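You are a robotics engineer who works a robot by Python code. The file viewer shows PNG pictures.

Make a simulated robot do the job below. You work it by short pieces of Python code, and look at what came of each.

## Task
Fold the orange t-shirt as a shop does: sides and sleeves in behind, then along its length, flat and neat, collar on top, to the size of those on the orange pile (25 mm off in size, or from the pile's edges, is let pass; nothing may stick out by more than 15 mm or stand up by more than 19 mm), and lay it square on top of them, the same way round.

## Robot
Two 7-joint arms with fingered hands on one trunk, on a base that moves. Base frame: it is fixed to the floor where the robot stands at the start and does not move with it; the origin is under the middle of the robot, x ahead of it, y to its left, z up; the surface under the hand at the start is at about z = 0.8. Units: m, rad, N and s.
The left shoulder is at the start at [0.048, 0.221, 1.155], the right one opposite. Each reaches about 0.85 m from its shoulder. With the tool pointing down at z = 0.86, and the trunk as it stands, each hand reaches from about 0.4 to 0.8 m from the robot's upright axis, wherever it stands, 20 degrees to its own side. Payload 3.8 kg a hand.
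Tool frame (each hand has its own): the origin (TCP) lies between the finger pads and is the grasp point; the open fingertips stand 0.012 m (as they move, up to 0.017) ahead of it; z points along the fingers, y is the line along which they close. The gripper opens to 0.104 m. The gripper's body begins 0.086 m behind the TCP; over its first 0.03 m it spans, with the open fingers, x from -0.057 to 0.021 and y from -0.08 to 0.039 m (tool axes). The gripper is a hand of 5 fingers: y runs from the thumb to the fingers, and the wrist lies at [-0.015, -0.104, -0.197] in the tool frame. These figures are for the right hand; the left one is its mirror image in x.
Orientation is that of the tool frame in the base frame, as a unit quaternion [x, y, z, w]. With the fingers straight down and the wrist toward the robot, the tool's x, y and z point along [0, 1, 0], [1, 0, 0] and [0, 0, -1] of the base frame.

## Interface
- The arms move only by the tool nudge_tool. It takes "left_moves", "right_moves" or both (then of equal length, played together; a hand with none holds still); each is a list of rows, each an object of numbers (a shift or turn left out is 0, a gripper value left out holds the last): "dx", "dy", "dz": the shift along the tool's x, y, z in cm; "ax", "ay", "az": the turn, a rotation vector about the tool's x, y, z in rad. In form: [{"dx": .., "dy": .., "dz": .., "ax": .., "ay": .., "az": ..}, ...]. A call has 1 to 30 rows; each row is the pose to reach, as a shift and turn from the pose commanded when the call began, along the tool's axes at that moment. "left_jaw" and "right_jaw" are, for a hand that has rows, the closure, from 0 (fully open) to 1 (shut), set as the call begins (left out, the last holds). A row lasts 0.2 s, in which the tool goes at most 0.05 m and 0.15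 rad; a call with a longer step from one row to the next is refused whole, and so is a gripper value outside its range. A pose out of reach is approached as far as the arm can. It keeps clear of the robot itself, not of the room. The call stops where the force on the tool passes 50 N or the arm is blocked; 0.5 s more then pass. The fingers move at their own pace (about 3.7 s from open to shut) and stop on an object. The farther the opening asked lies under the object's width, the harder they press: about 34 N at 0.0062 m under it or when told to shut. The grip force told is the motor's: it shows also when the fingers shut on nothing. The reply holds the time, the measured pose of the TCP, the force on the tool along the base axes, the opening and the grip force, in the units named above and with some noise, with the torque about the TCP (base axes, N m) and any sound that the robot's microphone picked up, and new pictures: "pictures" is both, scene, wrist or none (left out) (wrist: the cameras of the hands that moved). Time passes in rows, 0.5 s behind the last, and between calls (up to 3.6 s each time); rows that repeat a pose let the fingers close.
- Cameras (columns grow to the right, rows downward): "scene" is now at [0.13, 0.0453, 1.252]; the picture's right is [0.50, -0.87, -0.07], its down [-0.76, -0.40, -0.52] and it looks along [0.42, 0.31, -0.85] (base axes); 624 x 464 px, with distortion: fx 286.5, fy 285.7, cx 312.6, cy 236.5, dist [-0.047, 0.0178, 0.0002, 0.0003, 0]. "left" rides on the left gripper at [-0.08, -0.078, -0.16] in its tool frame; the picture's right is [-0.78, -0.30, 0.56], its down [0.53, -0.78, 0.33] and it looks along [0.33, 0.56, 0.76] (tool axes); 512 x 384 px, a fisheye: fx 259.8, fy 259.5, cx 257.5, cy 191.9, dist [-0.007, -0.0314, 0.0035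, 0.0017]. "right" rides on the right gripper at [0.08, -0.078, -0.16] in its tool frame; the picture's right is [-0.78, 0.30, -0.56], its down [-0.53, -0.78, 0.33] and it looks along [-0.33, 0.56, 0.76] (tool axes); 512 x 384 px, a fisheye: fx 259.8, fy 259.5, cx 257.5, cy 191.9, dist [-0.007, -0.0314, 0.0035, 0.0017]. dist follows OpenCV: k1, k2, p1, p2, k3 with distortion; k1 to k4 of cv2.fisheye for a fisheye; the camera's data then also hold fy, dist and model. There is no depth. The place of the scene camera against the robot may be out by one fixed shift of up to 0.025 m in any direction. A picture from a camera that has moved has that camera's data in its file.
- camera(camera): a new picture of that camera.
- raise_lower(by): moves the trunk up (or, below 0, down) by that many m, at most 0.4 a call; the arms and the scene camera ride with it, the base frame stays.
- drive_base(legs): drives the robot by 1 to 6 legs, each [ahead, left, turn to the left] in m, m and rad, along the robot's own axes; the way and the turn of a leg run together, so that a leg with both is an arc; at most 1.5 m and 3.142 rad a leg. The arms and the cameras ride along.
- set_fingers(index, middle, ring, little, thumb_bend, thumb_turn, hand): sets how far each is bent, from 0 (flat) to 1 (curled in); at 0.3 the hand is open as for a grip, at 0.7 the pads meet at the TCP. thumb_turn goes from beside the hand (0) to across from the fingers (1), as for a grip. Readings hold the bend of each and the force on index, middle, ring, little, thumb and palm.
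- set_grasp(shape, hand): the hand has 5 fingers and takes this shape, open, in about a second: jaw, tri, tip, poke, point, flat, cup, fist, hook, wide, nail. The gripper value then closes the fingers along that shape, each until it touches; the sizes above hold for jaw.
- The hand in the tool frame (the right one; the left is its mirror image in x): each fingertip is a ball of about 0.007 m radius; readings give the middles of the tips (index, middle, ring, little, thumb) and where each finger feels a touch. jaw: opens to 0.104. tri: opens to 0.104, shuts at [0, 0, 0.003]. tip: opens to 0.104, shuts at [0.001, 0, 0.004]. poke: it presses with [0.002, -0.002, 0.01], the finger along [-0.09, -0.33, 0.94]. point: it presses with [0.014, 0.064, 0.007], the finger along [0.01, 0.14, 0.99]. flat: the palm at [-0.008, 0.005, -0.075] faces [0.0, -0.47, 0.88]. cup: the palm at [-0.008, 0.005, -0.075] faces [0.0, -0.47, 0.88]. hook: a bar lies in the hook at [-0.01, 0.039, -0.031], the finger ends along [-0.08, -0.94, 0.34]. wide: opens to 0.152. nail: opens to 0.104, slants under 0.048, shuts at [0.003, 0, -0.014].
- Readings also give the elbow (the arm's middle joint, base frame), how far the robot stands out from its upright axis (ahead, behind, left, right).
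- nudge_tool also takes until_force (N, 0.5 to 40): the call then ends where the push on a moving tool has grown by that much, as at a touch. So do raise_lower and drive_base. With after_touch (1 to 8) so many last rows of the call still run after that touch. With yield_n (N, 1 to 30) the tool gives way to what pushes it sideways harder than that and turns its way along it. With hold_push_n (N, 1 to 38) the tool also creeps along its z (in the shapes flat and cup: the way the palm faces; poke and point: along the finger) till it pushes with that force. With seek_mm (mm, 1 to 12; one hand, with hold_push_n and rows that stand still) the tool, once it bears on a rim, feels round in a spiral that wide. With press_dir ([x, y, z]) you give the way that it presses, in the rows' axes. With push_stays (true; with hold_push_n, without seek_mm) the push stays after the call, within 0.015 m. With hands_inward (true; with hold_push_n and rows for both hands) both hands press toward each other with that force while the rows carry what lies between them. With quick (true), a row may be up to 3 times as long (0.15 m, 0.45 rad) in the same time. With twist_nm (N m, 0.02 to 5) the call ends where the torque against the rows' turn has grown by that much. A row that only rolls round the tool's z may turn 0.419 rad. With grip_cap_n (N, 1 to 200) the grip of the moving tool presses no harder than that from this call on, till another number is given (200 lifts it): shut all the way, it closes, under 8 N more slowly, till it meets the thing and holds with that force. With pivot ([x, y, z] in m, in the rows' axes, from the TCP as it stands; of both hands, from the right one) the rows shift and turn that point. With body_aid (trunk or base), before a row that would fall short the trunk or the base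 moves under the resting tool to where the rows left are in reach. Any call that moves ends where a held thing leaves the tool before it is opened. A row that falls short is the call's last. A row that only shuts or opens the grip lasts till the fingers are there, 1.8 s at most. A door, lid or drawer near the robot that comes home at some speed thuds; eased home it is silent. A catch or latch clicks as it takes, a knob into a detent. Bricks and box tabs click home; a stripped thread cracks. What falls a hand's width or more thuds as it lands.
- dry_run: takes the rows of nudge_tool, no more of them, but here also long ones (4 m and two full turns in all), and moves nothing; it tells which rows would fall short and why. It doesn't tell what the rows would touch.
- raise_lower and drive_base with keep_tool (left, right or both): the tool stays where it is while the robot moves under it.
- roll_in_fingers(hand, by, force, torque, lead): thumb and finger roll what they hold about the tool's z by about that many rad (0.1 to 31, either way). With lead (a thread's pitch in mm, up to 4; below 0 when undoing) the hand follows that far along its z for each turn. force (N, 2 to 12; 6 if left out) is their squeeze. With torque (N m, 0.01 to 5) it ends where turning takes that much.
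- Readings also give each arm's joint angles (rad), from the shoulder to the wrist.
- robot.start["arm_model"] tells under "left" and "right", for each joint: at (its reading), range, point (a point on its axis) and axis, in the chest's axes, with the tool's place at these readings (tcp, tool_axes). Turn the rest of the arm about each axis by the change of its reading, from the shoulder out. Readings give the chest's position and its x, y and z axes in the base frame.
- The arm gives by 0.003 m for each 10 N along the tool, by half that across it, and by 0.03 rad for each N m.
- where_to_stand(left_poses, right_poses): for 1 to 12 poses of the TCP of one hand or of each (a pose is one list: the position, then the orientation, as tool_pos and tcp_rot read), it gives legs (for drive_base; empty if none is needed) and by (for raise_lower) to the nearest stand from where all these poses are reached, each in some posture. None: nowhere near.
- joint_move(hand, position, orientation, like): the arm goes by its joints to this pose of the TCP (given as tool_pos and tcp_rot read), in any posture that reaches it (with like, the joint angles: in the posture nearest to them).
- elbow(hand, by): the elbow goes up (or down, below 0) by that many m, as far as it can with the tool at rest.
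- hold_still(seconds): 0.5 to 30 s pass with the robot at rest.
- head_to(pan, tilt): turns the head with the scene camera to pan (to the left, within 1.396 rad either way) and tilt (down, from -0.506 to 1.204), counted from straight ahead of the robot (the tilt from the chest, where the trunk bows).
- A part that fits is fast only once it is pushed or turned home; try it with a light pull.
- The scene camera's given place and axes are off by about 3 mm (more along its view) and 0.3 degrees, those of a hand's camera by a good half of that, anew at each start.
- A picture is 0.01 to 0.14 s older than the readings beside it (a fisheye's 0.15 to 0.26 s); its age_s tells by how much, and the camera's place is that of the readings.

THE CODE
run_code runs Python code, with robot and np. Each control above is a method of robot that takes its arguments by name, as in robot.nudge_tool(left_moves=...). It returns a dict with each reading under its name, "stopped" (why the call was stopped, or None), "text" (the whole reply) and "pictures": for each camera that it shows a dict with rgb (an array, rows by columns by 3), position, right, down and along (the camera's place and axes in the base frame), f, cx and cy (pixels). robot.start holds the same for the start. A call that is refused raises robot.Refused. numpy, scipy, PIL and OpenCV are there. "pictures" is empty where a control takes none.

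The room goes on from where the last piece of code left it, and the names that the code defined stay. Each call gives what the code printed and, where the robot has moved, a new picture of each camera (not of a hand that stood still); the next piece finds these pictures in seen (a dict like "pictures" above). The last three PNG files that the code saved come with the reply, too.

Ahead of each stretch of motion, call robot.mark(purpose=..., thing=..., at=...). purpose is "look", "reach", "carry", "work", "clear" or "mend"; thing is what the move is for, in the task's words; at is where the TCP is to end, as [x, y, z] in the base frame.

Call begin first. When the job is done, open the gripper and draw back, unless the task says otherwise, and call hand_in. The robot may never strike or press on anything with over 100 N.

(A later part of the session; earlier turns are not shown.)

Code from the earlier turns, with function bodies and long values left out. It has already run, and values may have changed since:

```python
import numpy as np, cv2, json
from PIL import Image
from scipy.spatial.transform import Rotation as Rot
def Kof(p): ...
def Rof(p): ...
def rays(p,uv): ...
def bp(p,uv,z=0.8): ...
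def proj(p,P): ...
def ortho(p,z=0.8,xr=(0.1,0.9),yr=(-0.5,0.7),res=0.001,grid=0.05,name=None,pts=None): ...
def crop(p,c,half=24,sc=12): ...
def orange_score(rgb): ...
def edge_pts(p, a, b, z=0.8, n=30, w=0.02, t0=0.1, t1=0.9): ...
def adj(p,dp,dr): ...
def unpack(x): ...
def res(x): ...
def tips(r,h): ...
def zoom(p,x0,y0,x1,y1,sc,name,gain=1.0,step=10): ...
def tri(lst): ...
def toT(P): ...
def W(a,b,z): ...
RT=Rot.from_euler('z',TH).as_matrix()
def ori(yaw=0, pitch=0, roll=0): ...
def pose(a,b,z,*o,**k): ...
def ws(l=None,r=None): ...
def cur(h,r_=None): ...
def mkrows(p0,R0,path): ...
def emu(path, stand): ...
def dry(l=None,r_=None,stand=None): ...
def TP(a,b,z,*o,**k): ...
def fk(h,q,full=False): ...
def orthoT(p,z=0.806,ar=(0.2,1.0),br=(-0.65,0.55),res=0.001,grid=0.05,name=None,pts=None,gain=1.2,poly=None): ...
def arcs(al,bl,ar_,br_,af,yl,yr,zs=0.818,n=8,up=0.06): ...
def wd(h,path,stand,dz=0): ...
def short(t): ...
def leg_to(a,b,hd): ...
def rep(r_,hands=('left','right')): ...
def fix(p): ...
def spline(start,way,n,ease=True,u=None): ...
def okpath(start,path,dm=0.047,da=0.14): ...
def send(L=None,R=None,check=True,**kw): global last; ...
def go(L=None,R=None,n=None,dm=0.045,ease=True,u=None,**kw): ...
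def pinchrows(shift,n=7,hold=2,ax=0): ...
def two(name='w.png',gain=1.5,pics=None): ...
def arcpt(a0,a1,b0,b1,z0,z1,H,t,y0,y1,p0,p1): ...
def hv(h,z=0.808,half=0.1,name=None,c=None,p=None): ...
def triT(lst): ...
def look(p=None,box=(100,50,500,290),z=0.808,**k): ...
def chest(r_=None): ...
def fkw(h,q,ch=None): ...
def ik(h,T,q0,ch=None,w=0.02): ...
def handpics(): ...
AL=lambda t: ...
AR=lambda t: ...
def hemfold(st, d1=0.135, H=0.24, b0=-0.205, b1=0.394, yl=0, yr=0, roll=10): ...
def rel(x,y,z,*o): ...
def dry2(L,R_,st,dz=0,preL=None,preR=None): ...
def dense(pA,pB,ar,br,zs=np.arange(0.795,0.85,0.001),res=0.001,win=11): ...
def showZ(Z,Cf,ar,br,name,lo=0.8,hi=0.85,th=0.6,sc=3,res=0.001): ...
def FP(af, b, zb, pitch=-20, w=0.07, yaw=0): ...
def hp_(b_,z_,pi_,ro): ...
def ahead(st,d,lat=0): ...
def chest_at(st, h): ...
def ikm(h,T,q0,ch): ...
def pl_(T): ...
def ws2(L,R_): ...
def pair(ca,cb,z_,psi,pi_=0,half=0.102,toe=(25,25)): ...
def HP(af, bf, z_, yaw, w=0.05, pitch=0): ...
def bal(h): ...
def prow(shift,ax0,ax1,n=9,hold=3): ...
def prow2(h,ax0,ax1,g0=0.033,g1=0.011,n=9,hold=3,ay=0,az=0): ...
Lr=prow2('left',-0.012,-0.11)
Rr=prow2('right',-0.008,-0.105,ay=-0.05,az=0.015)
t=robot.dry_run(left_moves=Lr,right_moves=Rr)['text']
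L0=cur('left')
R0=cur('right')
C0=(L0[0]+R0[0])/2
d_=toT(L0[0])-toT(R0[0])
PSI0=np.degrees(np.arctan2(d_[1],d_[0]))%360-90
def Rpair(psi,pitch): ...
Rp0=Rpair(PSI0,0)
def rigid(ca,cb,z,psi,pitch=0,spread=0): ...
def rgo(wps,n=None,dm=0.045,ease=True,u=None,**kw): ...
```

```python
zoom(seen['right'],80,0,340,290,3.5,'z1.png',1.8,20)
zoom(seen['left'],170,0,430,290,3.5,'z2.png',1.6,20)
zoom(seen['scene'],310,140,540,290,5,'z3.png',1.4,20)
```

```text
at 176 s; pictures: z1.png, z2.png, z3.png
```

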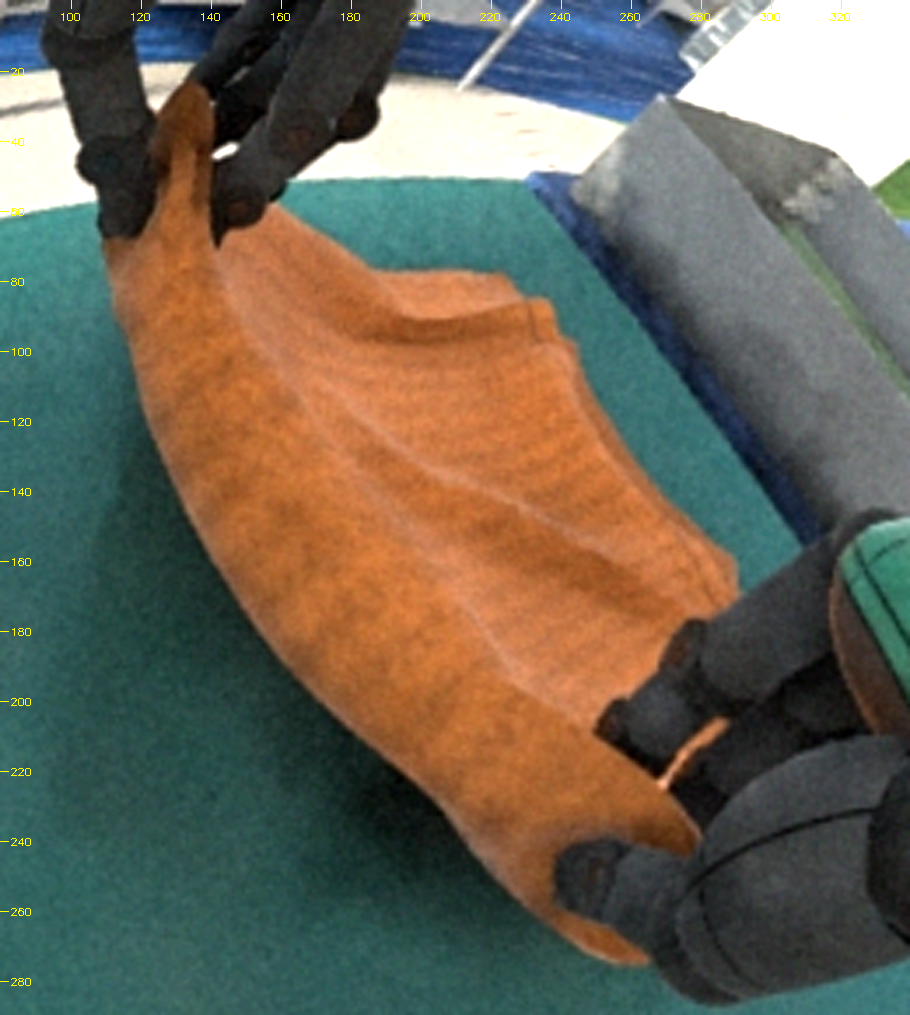

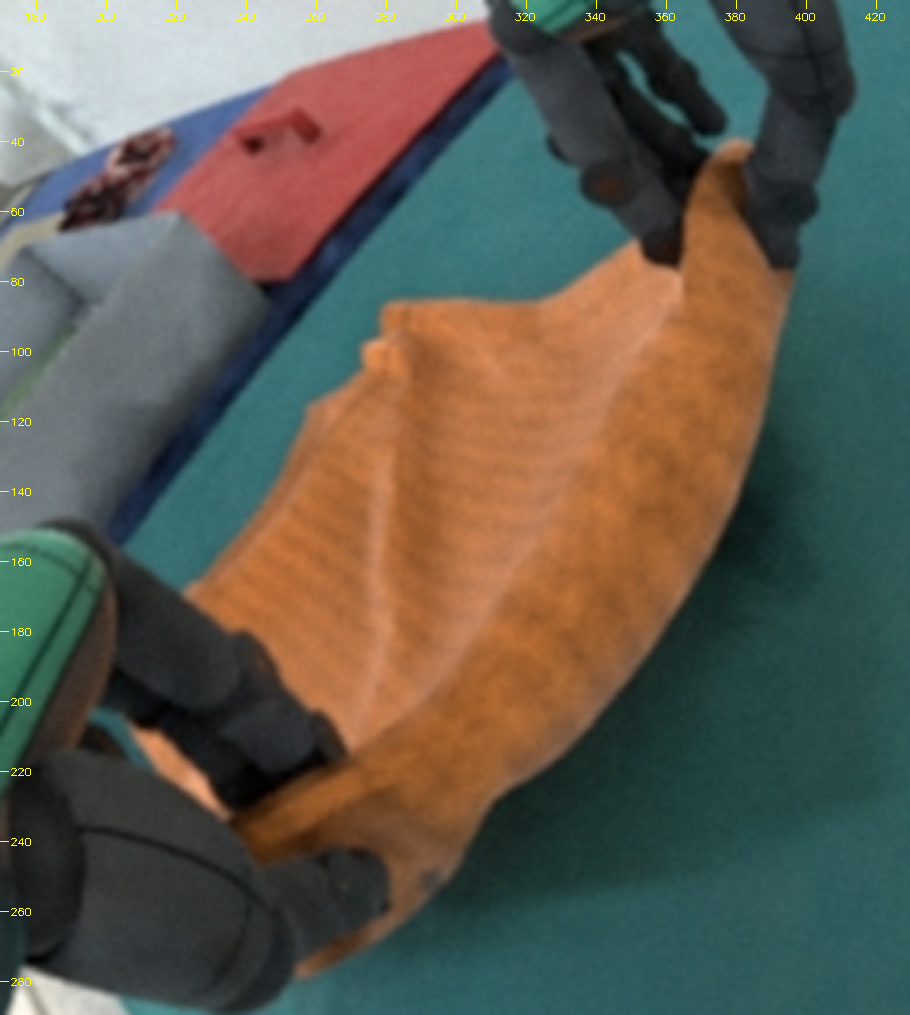

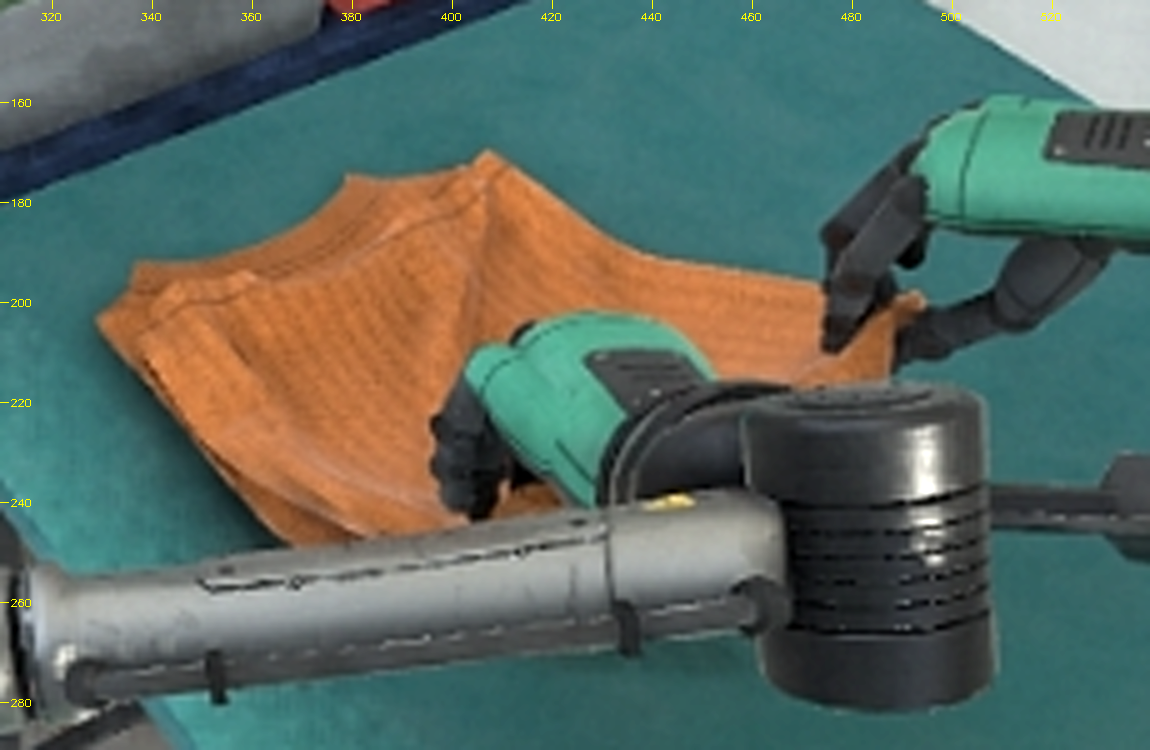

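```python
st=(-0.028,-0.108,44)
def rdry(wps,n=20,stand=None,dz=0):
    P=[rigid(*w) for w in wps]
    L=spline(cur('left'),[p[0] for p in P],n,True,None); R_=spline(cur('right'),[p[1] for p in P],n,True,None)
    return short(dry(L,R_))
for pit in (0,10,20):
    for bb in (0.17,0.22):
        w1=[(0.44,bb,1.05,PSI0,pit/2),(0.42,bb+0.01,1.19,PSI0-5,pit)]
        print(pit,bb,rdry(w1))
        c=ahead(st,0.47)
        print('   ',np.round(c,3),rdry(w1+[(c[0],c[1],1.2,44,pit)],n=28))
```

```text
0 0.17 every row is in reach
    [0.31  0.218] every row is in reach
0 0.22 every row is in reach
    [0.31  0.218] every row is in reach
10 0.17 every row is in reach
    [0.31  0.218] every row is in reach
10 0.22 every row is in reach
    [0.31  0.218] every row is in reach
20 0.17 every row is in reach
    [0.31  0.218] every row is in reach
20 0.22 every row is in reach
    [0.31  0.218] every row is in reach
at 180 s; pictures: scene
```

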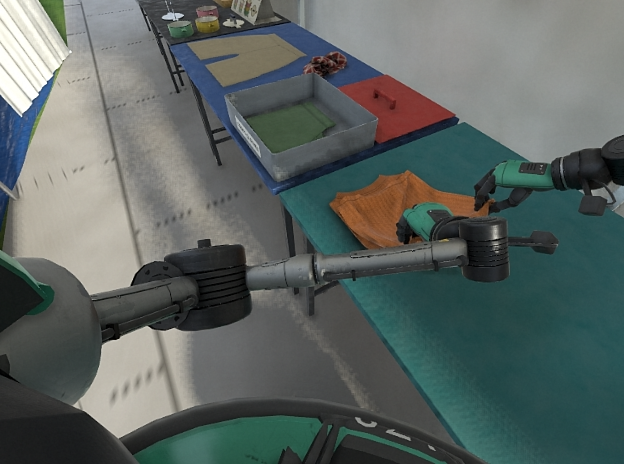

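```python
c=ahead(st,0.48)
wps=[(0.445,0.205,1.03,PSI0,3),(0.44,0.235,1.14,PSI0-1,6),(0.41,0.24,1.19,PSI0-14,8),(c[0],c[1],1.20,44,8)]
robot.mark(purpose='carry',thing='orange t-shirt (folded) to the orange pile',at=list(map(float,W(c[0],c[1],1.2))))
rgo(wps,n=28,u=[0,0.25,0.5,0.68,1],pictures='both')
```

```text
t 186.3 stopped None base [-0.028 -0.108] 44.0 chest [-0.0102, -0.1291, 1.2721]
left T [0.2535 0.2921 1.2007] F [0.1, 0.3, -1.3] w 0.0007 gf 31.7 ff [0.0, 0.0, 0.0, 0.0, 0.0, 0.1] q [1.103, 0.829, -0.733, 2.173, 0.958, -1.354, 0.525]
right T [0.3818 0.1579 1.1994] F [0.1, 0.1, -0.6] w 0.0 gf 32.1 ff [0.0, 0.0, 0.0, 0.1, 0.1, 0.0] q [1.119, 0.785, -0.759, 2.203, 0.827, -1.471, 0.627]
["left joints allow a turn about the tool's z of: [3.491, -2.793]", "right joints allow a turn about the tool's z of: [2.269, -3.665]", 'stops so far: 1']
at 186 s; pictures: scene, right, left
```

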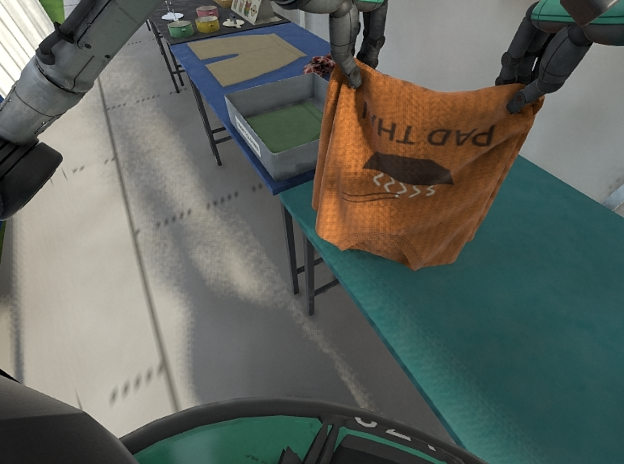

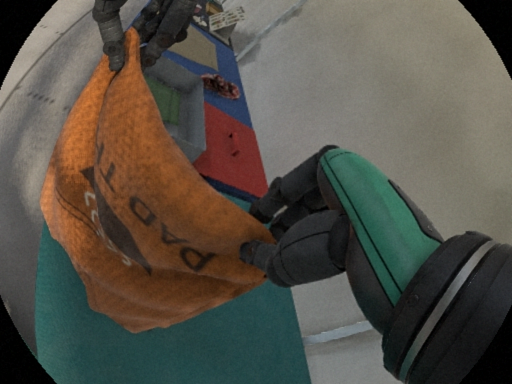

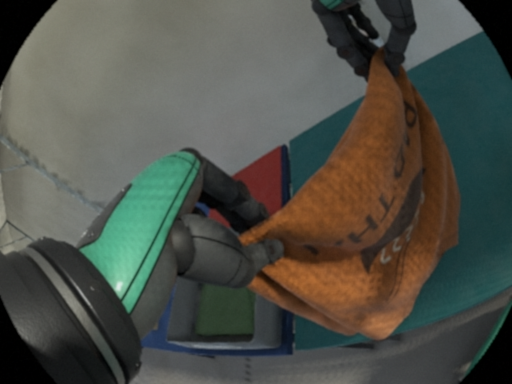

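```python
ps=robot.camera(camera='scene')['pictures']['scene']; pics,_=handpics()
zoom(ps,290,30,570,290,4,'z1.png',1.4,20)
zoom(pics['right'],20,0,320,350,3,'z2.png',1.8,20)
zoom(pics['left'],200,0,490,350,3,'z3.png',1.6,20)
```

```text
at 188 s; pictures: z1.png, z2.png, z3.png
```

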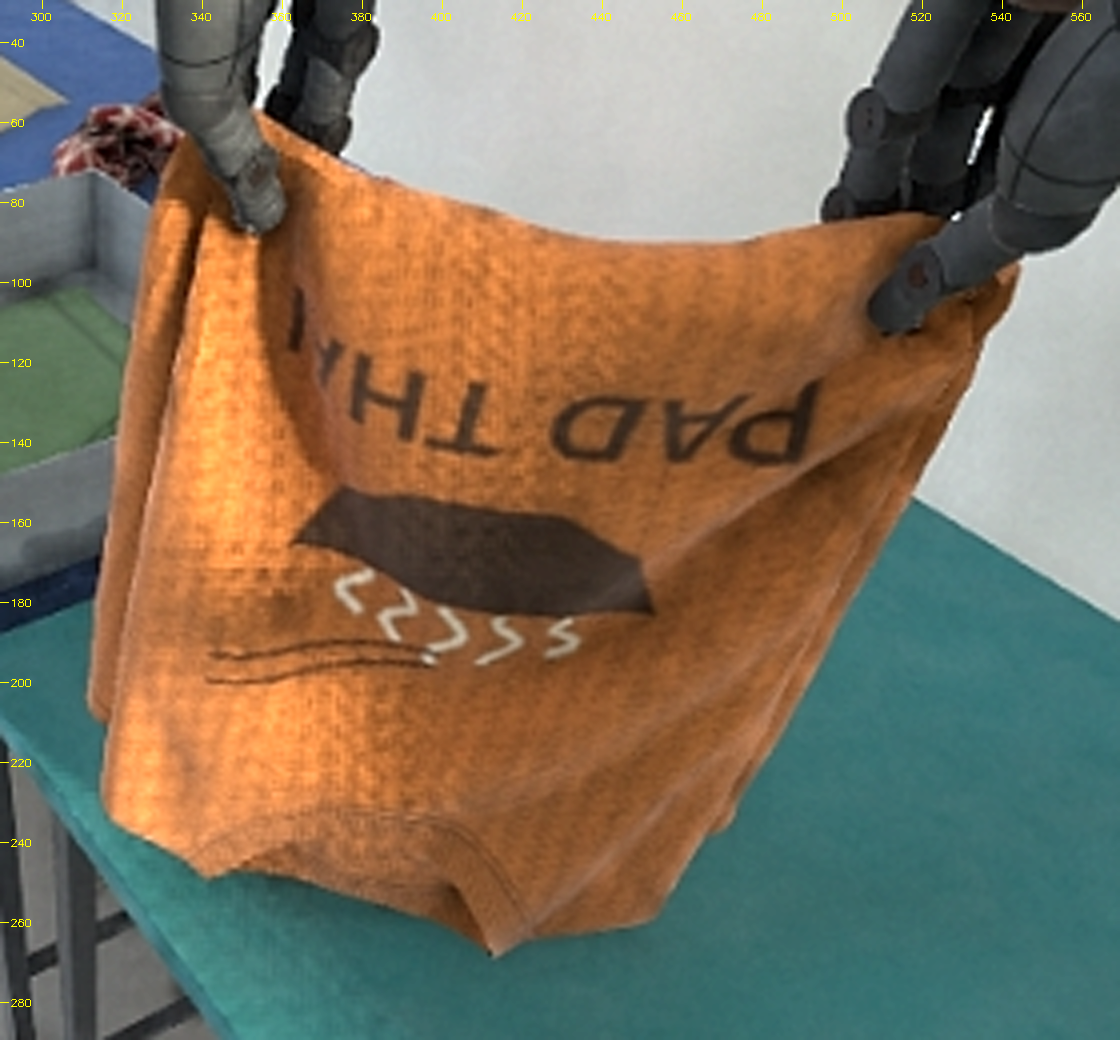

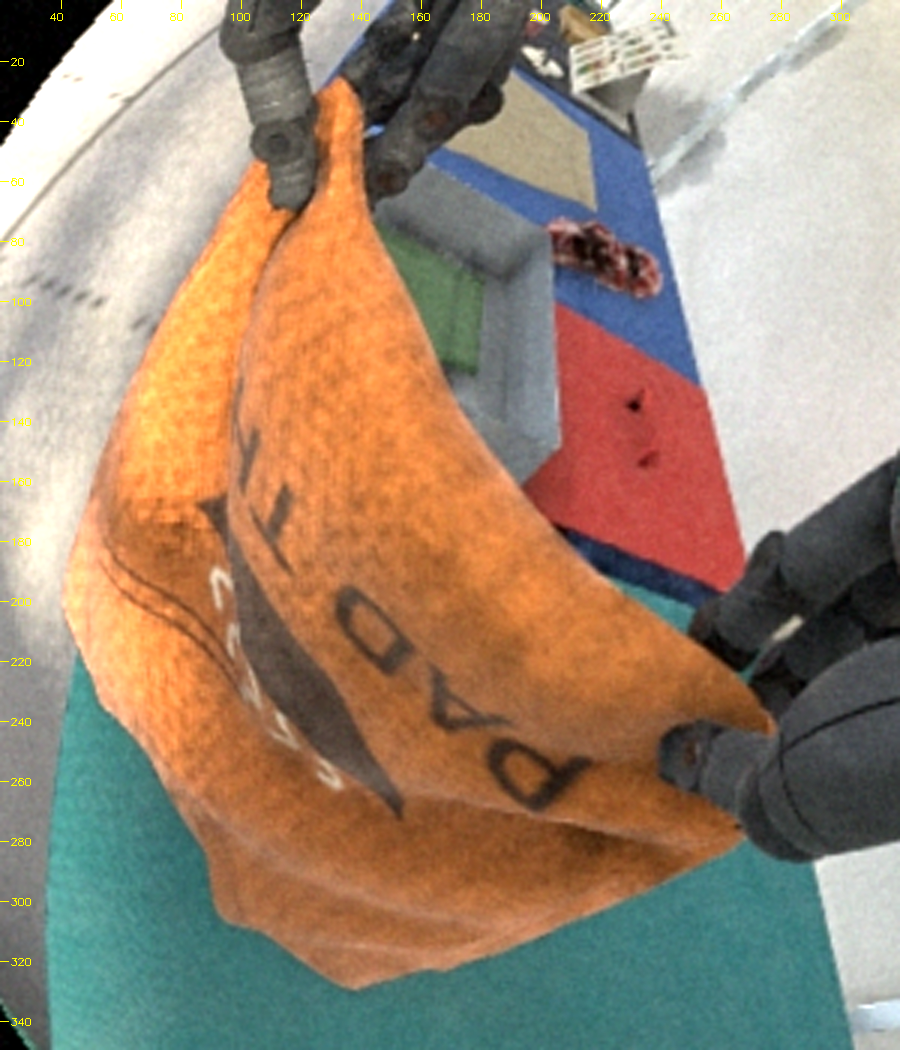

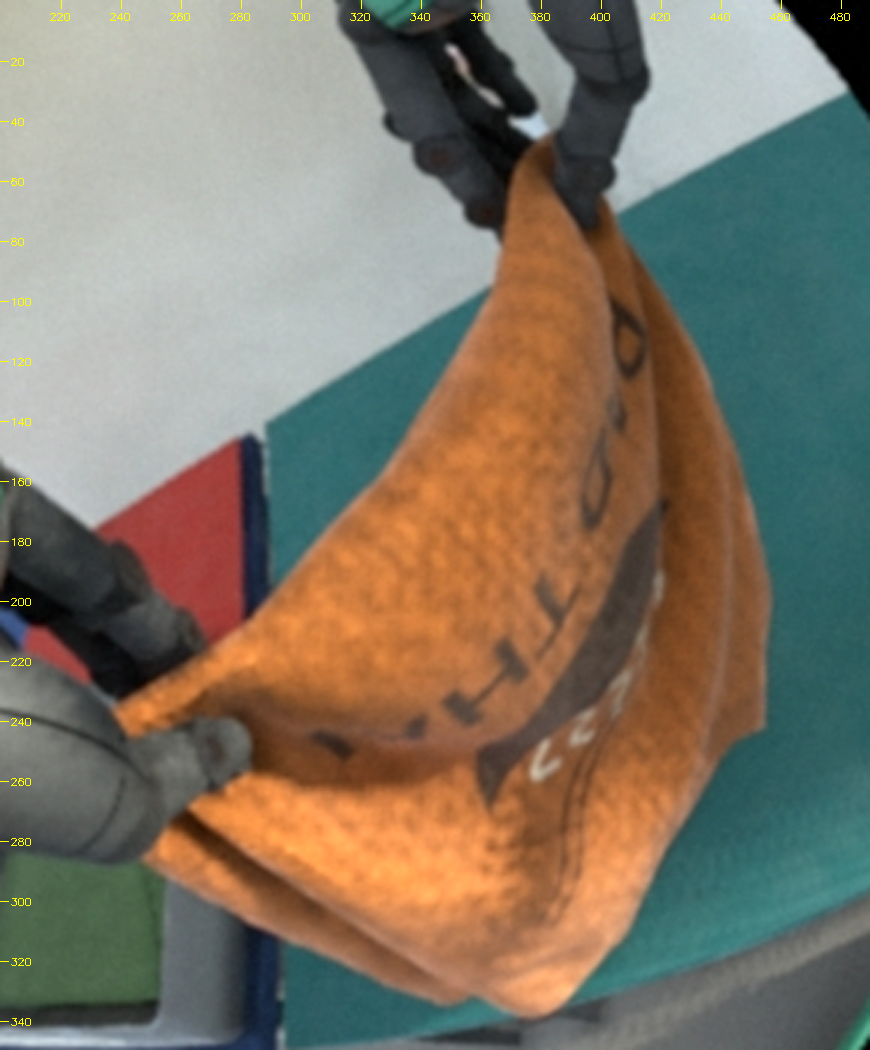

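```python
pts={'shL':((315.8,231.3),(380,338),(41.7,200)),'colL':((342.5,249.5),(409,308),(54.3,235)),'colR':((414.3,268.8),(455,241.7),(94,305.7)),'shR':((454.3,259.3),(456.7,197),(138.3,329.3)),'hemL':((313,207),(353,333),None),'hemR':((472.5,236),None,(168,322.7)),
'bowlL':((363,165),(364,268),(87,167)),'bowlR':((452.5,183),(421,167),(154,272))}
Cc=(cur('left')[0]+cur('right')[0])/2; Rp=Rpair(44,0)
for k,(s_,l_,r__) in pts.items():
    obs=[(fix(ps),s_)]+([(pics['left'],l_)] if l_ else [])+([(pics['right'],r__)] if r__ else [])
    o=triT(obs); print(k,o)
```

```text
shL (array([0.2057, 0.3101, 0.8824]), [0.004, 0.0016, 0.0028])
colL (array([0.2467, 0.2612, 0.853 ]), [0.0049, 0.0058, 0.003])
colR (array([0.3334, 0.1461, 0.8705]), [0.0038, 0.0018, 0.0053])
shR (array([0.4055, 0.1145, 0.8901]), [0.001, 0.0032, 0.004])
hemL (array([0.2159, 0.3417, 0.9266]), [0.0026, 0.0026])
hemR (array([0.4515, 0.1283, 0.9209]), [0.0019, 0.0019])
bowlL (array([0.2646, 0.2651, 1.072 ]), [0.0017, 0.0028, 0.0037])
bowlR (array([0.3604, 0.1654, 1.0698]), [0.001, 0.0015, 0.0022])
at 188 s; pictures: none, as the robot has not moved
```

```python
def test(stn,dz,wps,n=24):
    P=[rigid(*w) for w in wps]
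    L=[p[0] for p in P]; R_=[p[1] for p in P]
    return dry2(L,R_,stn,dz)
for a_s in (0.03,0.066):
  for dz in (-0.06,-0.12,-0.18):
    for pe in (0,-15,-30):
        stn=(a_s,-0.455,1.4)
        wps=[(a_s+0.44,-0.445,1.075,1.4,8),(0.58,-0.442,0.98,1.4,0),(0.68,-0.44,0.89,1.4,pe/2),(0.755,-0.438,0.855,1.4,pe)]
        print(a_s,dz,pe,test(stn,dz,wps)[:150])
```

```text
0.03 -0.06 0 every row is in reach
0.03 -0.06 -15 left hand would fall short: row 4 (row 4: the arm is stretched; short by 0.035 m and 0.052 rad; the last pose is in reach with the trunk moved by -0.1
0.03 -0.06 -30 left hand would fall short: row 4 (row 4: the arm is stretched; short by 0.058 m and 0.192 rad; the last pose is in reach with the trunk moved by -0.3
0.03 -0.12 0 every row is in reach
0.03 -0.12 -15 left hand would fall short: row 4 (row 4: the arm is stretched; short by 0.025 m and 0.035 rad; the last pose is in reach with the trunk moved by -0.1
0.03 -0.12 -30 left hand would fall short: row 4 (row 4: the arm is stretched; short by 0.052 m and 0.175 rad; no clear posture reaches the last pose from here; it d
0.03 -0.18 0 every row is in reach
0.03 -0.18 -15 left hand would fall short: row 4 (row 4: the arm is stretched; short by 0.021 m and 0.035 rad; the last pose is in reach with the trunk moved by -0.1
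0.03 -0.18 -30 left hand would fall short: row 4 (row 4: the arm is stretched; short by 0.05 m and 0.157 rad; no clear posture reaches the last pose from here; it do
0.066 -0.06 0 every row is in reach
0.066 -0.06 -15 left hand would fall short: row 4 (row 4: the arm is stretched; short by 0.007 m and 0.017 rad; the last pose is in reach with the trunk moved by -0.1
0.066 -0.06 -30 left hand would fall short: row 4 (row 4: the arm is stretched; short by 0.036 m and 0.122 rad; the last pose is in reach with the trunk moved by -0.1
0.066 -0.12 0 every row is in reach
0.066 -0.12 -15 every row is in reach
0.066 -0.12 -30 left hand would fall short: row 4 (row 4: the arm is stretched; short by 0.03 m and 0.087 rad; the last pose is in reach with the trunk moved by -0.2 
0.066 -0.18 0 every row is in reach
0.066 -0.18 -15 every row is in reach
0.066 -0.18 -30 left hand would fall short: row 4 (row 4: the arm is stretched; short by 0.027 m and 0.087 rad; no clear posture reaches the last pose from here; it d
at 188 s; pictures: scene
```

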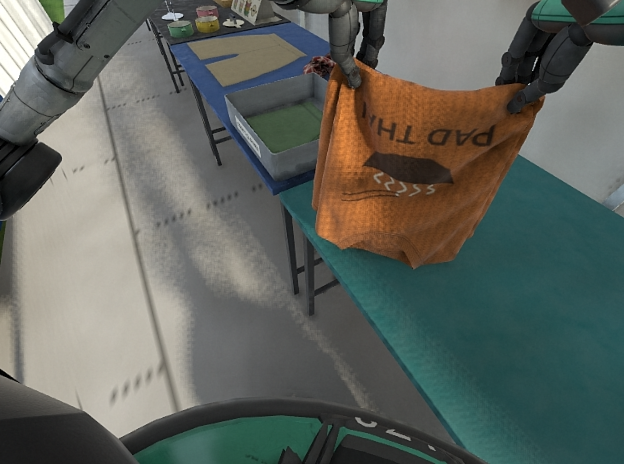

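```python
robot.mark(purpose='carry',thing='orange t-shirt (folded) to the orange pile',at=list(map(float,W(0.20,-0.463,1.2))))
lg=leg_to(-0.28,-0.475,1.4); print(lg)
last=robot.drive_base(legs=[lg]); rep(last)
pics,_=handpics(); ps=robot.camera(camera='scene')['pictures']['scene']
```

```text
[-0.38340131068699645, -0.24683010246478485, -0.7442940271609639]
t 191.7 stopped None base [-0.279 -0.478] 1.7 chest [-0.159, -0.5426, 1.2722]
left T [ 0.1993 -0.3732  1.2011] F [0.3, 0.0, -1.3] w 0.0005 gf 31.4 ff [0.0, 0.0, 0.0, 0.0, 0.1, 0.1] q [1.103, 0.831, -0.731, 2.175, 0.96, -1.356, 0.525]
right T [ 0.2045 -0.5597  1.1998] F [0.4, -0.3, -0.5] w 0.0 gf 31.7 ff [0.0, 0.0, 0.0, 0.0, 0.1, 0.0] q [1.119, 0.785, -0.759, 2.203, 0.831, -1.471, 0.623]
['stops so far: 1']
at 192 s; pictures: scene, right, left
```

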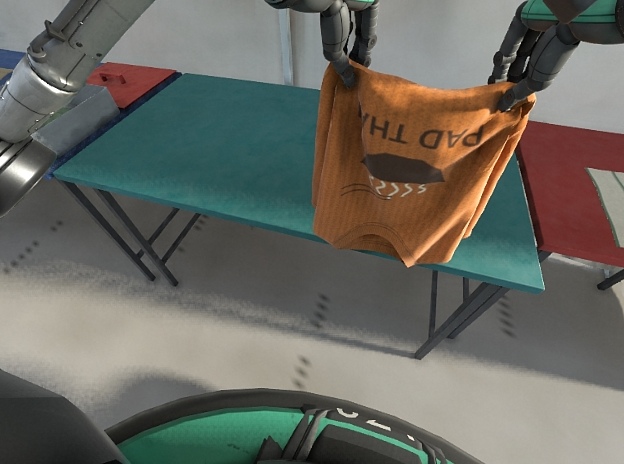

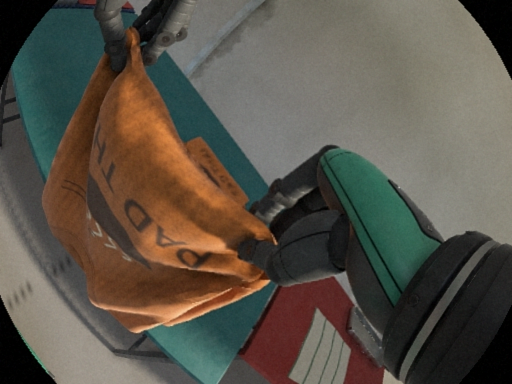

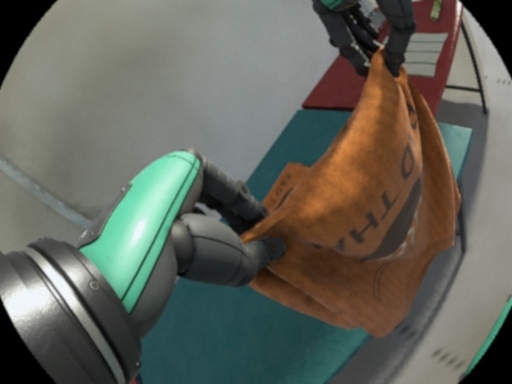

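```python
pics,_=handpics(); ps=robot.camera(camera='scene')['pictures']['scene']
A=orthoT(pics['right'],z=0.835,ar=(0.2,1.0),br=(-0.9,-0.1),res=0.001,name='o1.png',gain=1.7)
B=orthoT(pics['left'],z=0.835,ar=(0.2,1.0),br=(-0.9,-0.1),res=0.001,name='o2.png',gain=1.4)
zoom(ps,290,30,570,310,4,'z1.png',1.4,20)
for uv in ((544,290),(54,175),(185,74)): print(uv,toT(bp(fix(ps),uv,0.803)).round(3))
```

```text
(544, 290) [[ 0.243 -0.836]]
(54, 175) [[0.197 0.533]]
(185, 74) [[0.935 0.559]]
at 194 s; pictures: o1.png, o2.png, z1.png
```

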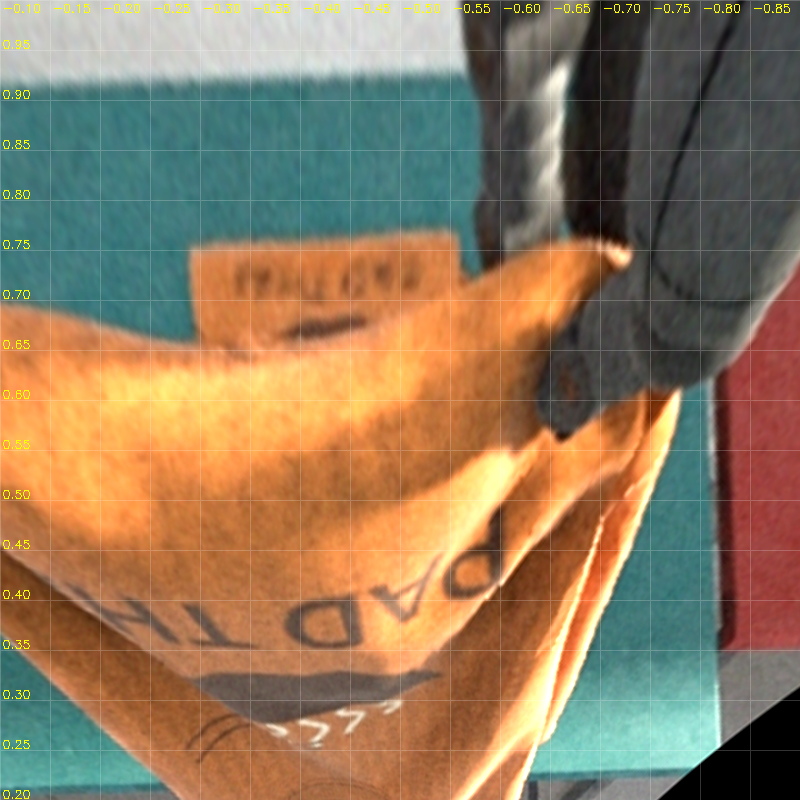

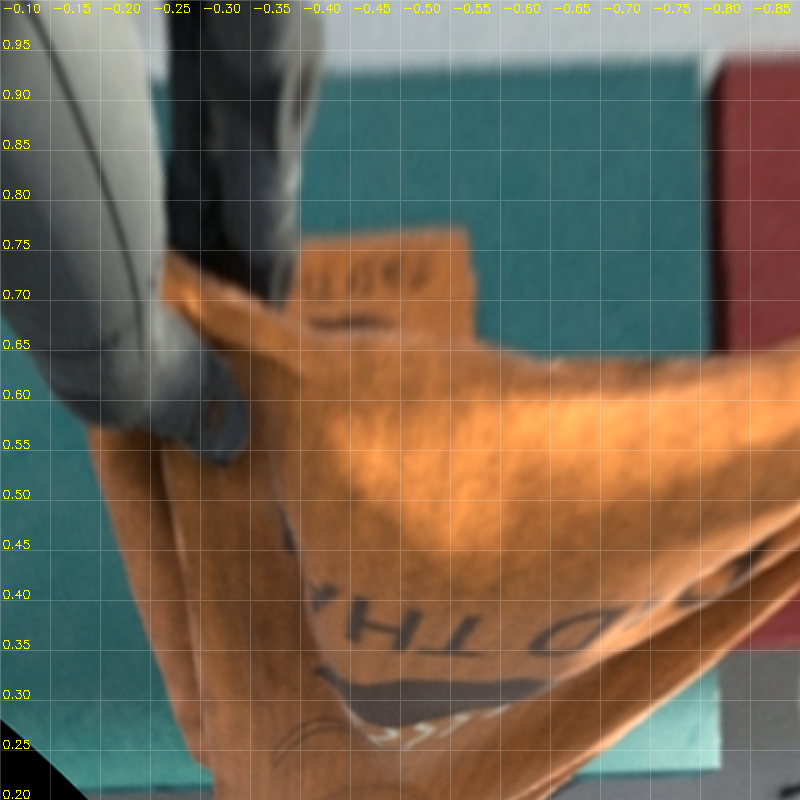

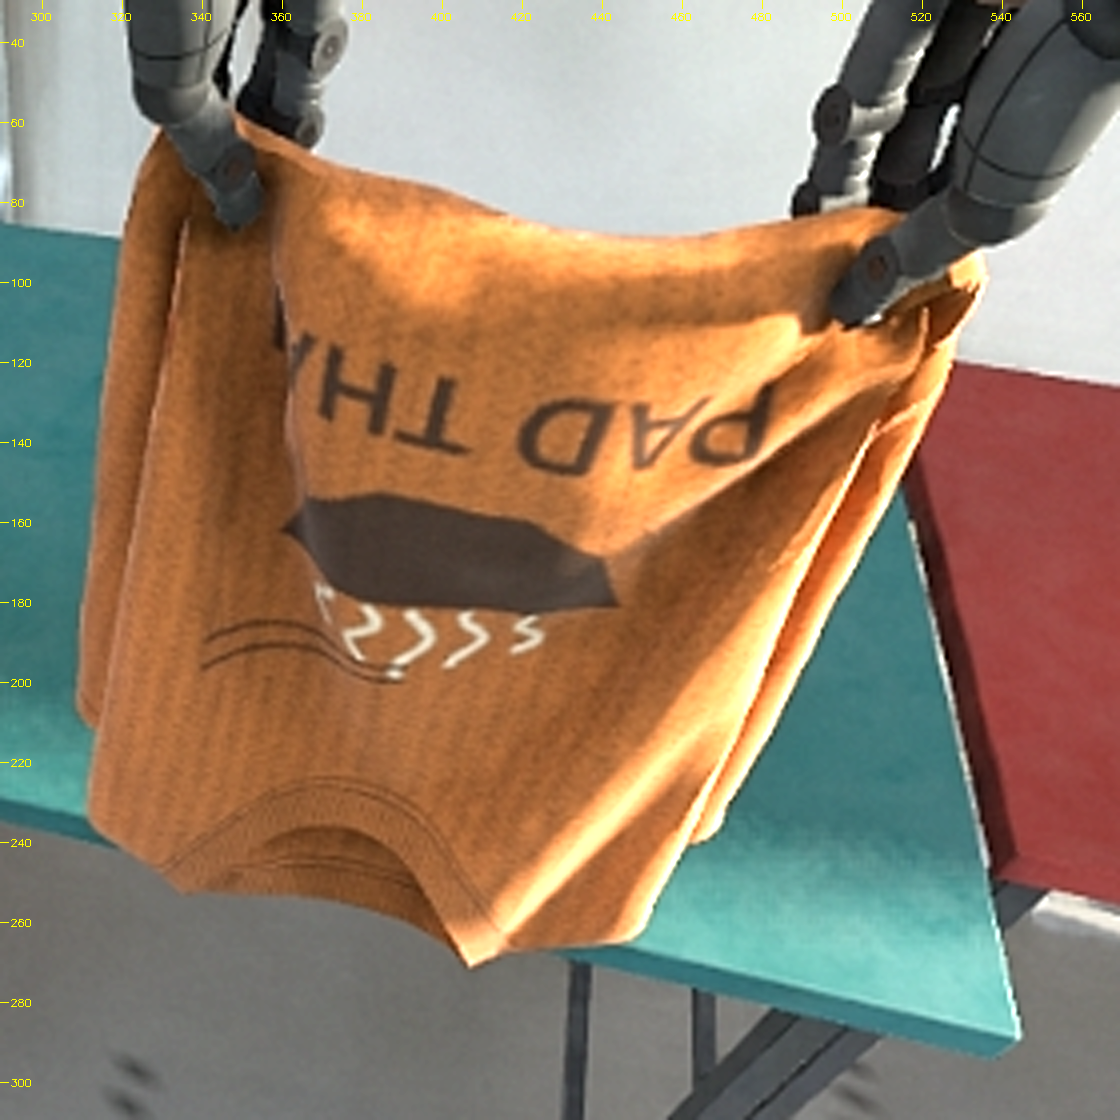

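```python
def rigid(ca,cb,z,psi,pitch=0,spread=0,dtoe=0):
    Rp=Rpair(psi,pitch); M=Rp@Rp0.T; C=W(ca,cb,z); out=[]
    for (p_,R_),sg in ((L0,1),(R0,-1)):
        q=M@(p_-C0); q[2]=0
        Rt=Rot.from_rotvec(Rp[:,2]*np.radians(dtoe)*sg).as_matrix()
        out.append((C+q+Rp[:,1]*sg*spread/2,Rt@M@R_))
    return out
st=(-0.279,-0.478,1.7); c=ahead(st,0.44)
for dt in (0,5,8,12,16,20):
    print(dt,rdry([(c[0],c[1],1.195,1.7,5,0.012,dt)],n=6)[:200])
def bl(a): return -0.428-0.056*(0.762-a)
for dt in (5,10):
  for pe in (0,-10,-15):
    stn=(0.066,-0.467,3.2)
    wps=[(0.506,bl(0.506),1.075,3.2,5,0.012,dt),(0.58,bl(0.58),0.98,3.2,0,0.012,dt),(0.68,bl(0.68),0.89,3.2,pe/2,0.012,dt),(0.755,bl(0.755),0.855,3.2,pe,0.012,dt)]
    print(dt,pe,test(stn,-0.12,wps)[:150])
```

```text
0 every row is in reach
5 every row is in reach
8 every row is in reach
12 every row is in reach
16 every row is in reach
20 every row is in reach
5 0 every row is in reach
5 -10 every row is in reach
5 -15 every row is in reach
10 0 every row is in reach
10 -10 every row is in reach
10 -15 every row is in reach
at 194 s; pictures: scene
```

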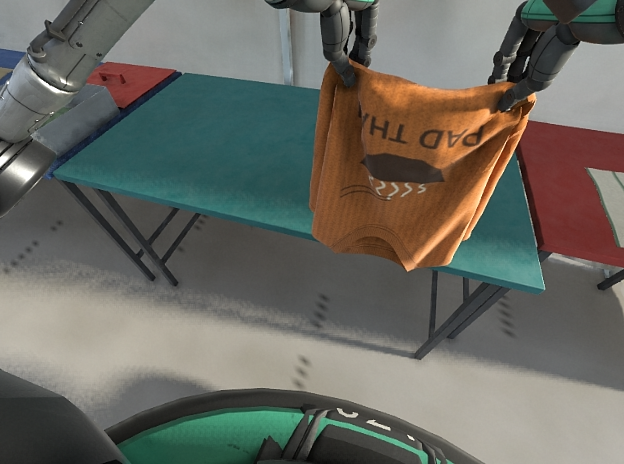

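```python
robot.mark(purpose='carry',thing='orange t-shirt (folded) to the orange pile',at=list(map(float,W(c[0],c[1],1.19))))
rgo([(c[0],c[1],1.19,1.7,4,0.012,9)],n=6)
pics,r_=handpics(); ps=robot.camera(camera='scene')['pictures']['scene']; print(r_['left_contact_force'],r_['right_contact_force'])
zoom(ps,290,30,600,330,3.5,'z1.png',1.4,20)
```

```text
t 195.3 stopped None base [-0.279 -0.478] 1.7 chest [-0.1585, -0.5419, 1.2722]
left T [ 0.1588 -0.3656  1.1894] F [0.6, -0.7, -1.1] w 0.0005 gf 31.8 ff [0.0, 0.0, 0.0, 0.0, 0.1, 0.2] q [1.08, 0.866, -0.724, 2.32, 0.915, -1.51, 0.761]
right T [ 0.1641 -0.5629  1.1901] F [-0.1, 0.6, -0.4] w 0.0 gf 31.4 ff [0.0, 0.0, 0.0, 0.0, 0.0, 0.0] q [1.129, 0.763, -0.778, 2.316, 0.791, -1.693, 0.846]
["left joints allow a turn about the tool's z of: [3.665, -2.094]", "right joints allow a turn about the tool's z of: [2.443, -3.84]", 'stops so far: 1']
Traceback (most recent call last):
  File "code106", line 4, in <module>
    pics,r_=handpics(); ps=robot.camera(camera='scene')['pictures']['scene']; print(r_['left_contact_force'],r_['right_contact_force'])
                                                                                    ~~^^^^^^^^^^^^^^^^^^^^^^
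KeyError: 'left_contact_force'
at 195 s; pictures: scene, right, left
```

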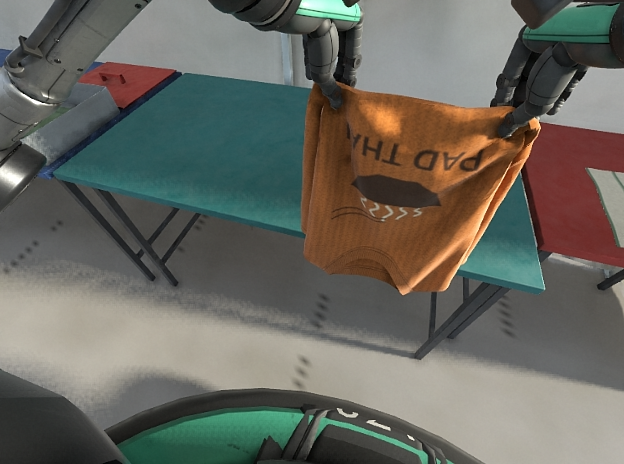

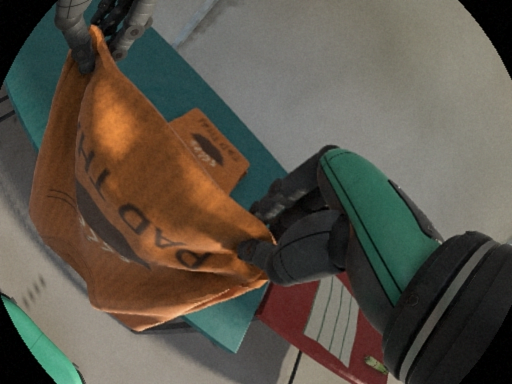

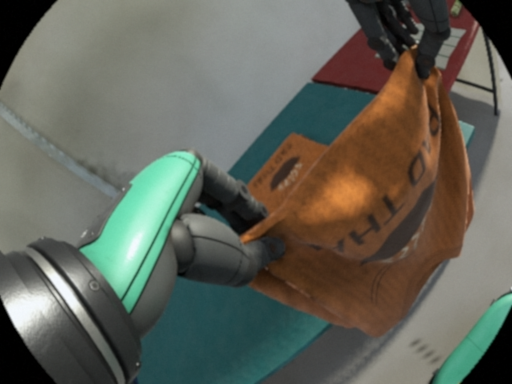

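```python
pics,r_=handpics(); ps=robot.camera(camera='scene')['pictures']['scene']
zoom(ps,280,50,560,320,4,'z1.png',1.4,20)
A=orthoT(pics['right'],z=0.835,ar=(0.4,0.9),br=(-0.7,-0.2),res=0.0008,gain=1.7)
B=orthoT(pics['left'],z=0.835,ar=(0.4,0.9),br=(-0.7,-0.2),res=0.0008,gain=1.4)
Image.fromarray(np.hstack([A,B])).save('o1.png')
```

```text
at 196 s; pictures: z1.png, o1.png
```

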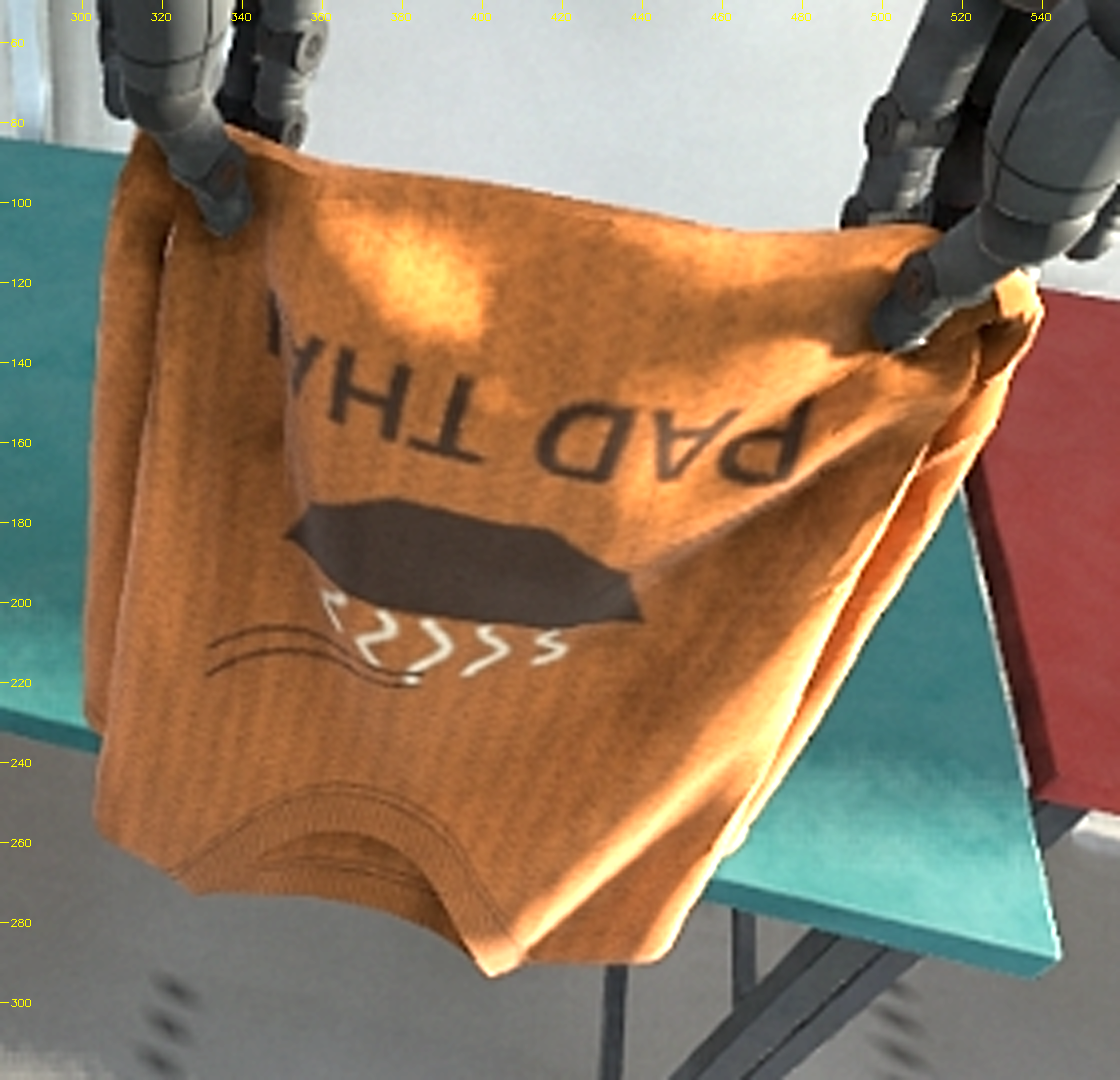

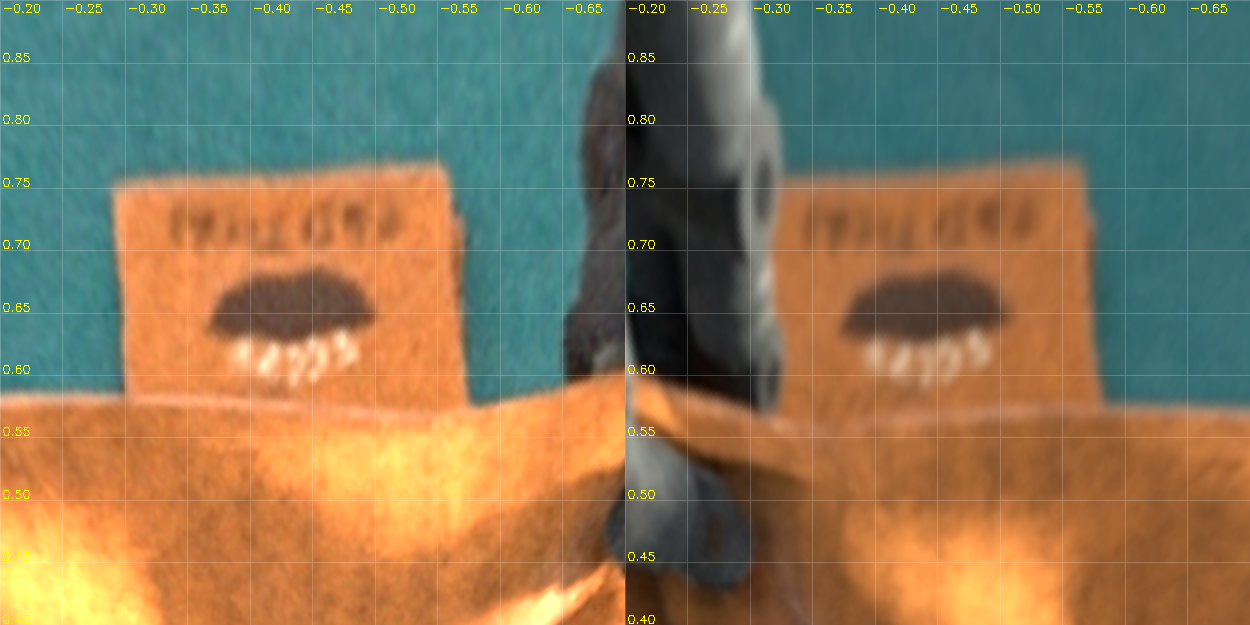

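```python
def bl(a): return -0.431-0.06*(0.762-a)
robot.mark(purpose='carry',thing='orange t-shirt (folded) onto the orange pile',at=list(map(float,W(0.51,bl(0.51),1.07))))
last=robot.raise_lower(by=-0.12); rep(last)
lg=leg_to(0.07,bl(0.07),3.4); print(lg)
if last['stopped'] is None:
    last=robot.drive_base(legs=[lg]); rep(last)
```

```text
t 198.4 stopped None base [-0.279 -0.478] 1.7 chest [-0.1293, -0.5325, 1.1504]
left T [ 0.1579 -0.3657  1.0713] F [0.2, -0.6, -1.5] w 0.0005 gf 31.8 ff [0.0, 0.0, 0.0, 0.1, 0.0, 0.0] q [1.054, 0.756, -0.548, 2.417, 0.869, -1.689, 0.724]
right T [ 0.1641 -0.5629  1.0711] F [0.4, 0.2, -1.0] w 0.0 gf 32.1 ff [0.0, 0.0, 0.0, 0.1, 0.0, 0.1] q [1.079, 0.621, -0.593, 2.41, 0.702, -1.885, 0.764]
['stops so far: 1']
[0.3491442470239824, -0.009740363044693588, 0.02961255787892264]
t 201.9 stopped None base [ 0.079 -0.47 ] 4.1 chest [0.2135, -0.4278, 1.1505]
left T [ 0.5115 -0.3396  1.0702] F [0.5, -0.8, -1.1] w 0.0005 gf 31.9 ff [0.1, 0.0, 0.1, 0.0, 0.0, 0.0] q [1.051, 0.757, -0.548, 2.417, 0.867, -1.688, 0.723]
right T [ 0.5253 -0.5363  1.0701] F [-0.1, 0.6, -0.9] w 0.0 gf 32.1 ff [0.0, 0.0, 0.0, 0.0, 0.0, 0.0] q [1.073, 0.623, -0.593, 2.412, 0.702, -1.881, 0.763]
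['stops so far: 1']
at 202 s; pictures: scene, right, left
```

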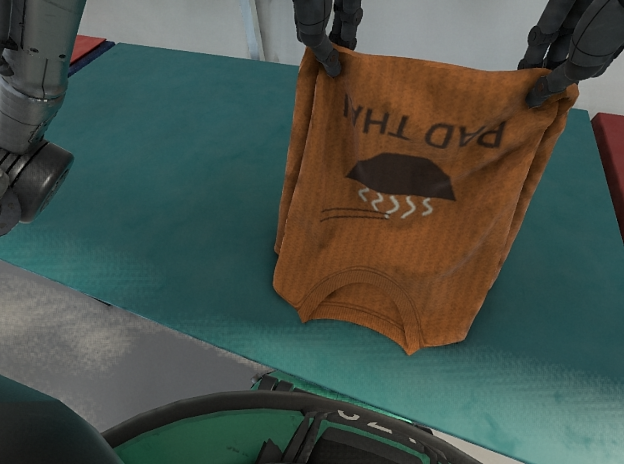

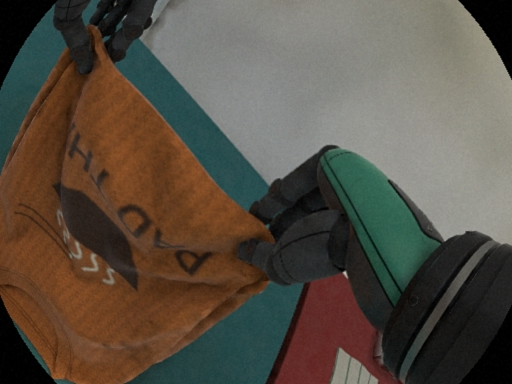

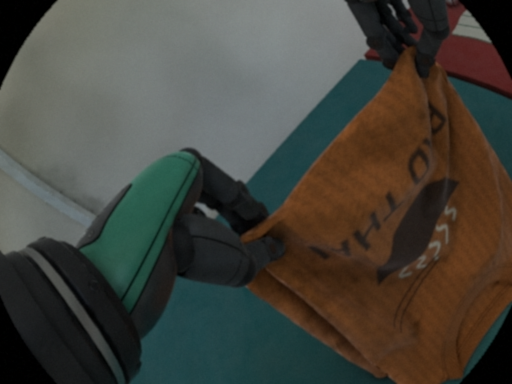

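```python
pics,r_=handpics(); ps=robot.camera(camera='scene')['pictures']['scene']
orthoT(fix(ps),z=0.803,ar=(0.15,1.05),br=(-0.95,0.3),res=0.001,name='o2.png')
A=orthoT(pics['right'],z=0.803,ar=(0.2,1.05),br=(-0.95,-0.1),res=0.0013,gain=1.9)
B=orthoT(pics['left'],z=0.803,ar=(0.2,1.05),br=(-0.95,-0.1),res=0.0013,gain=1.9)
Image.fromarray(np.hstack([A,B])).save('o1.png')
zoom(ps,250,30,600,380,3,'z1.png',1.6,20)
```

```text
at 202 s; pictures: o2.png, o1.png, z1.png
```

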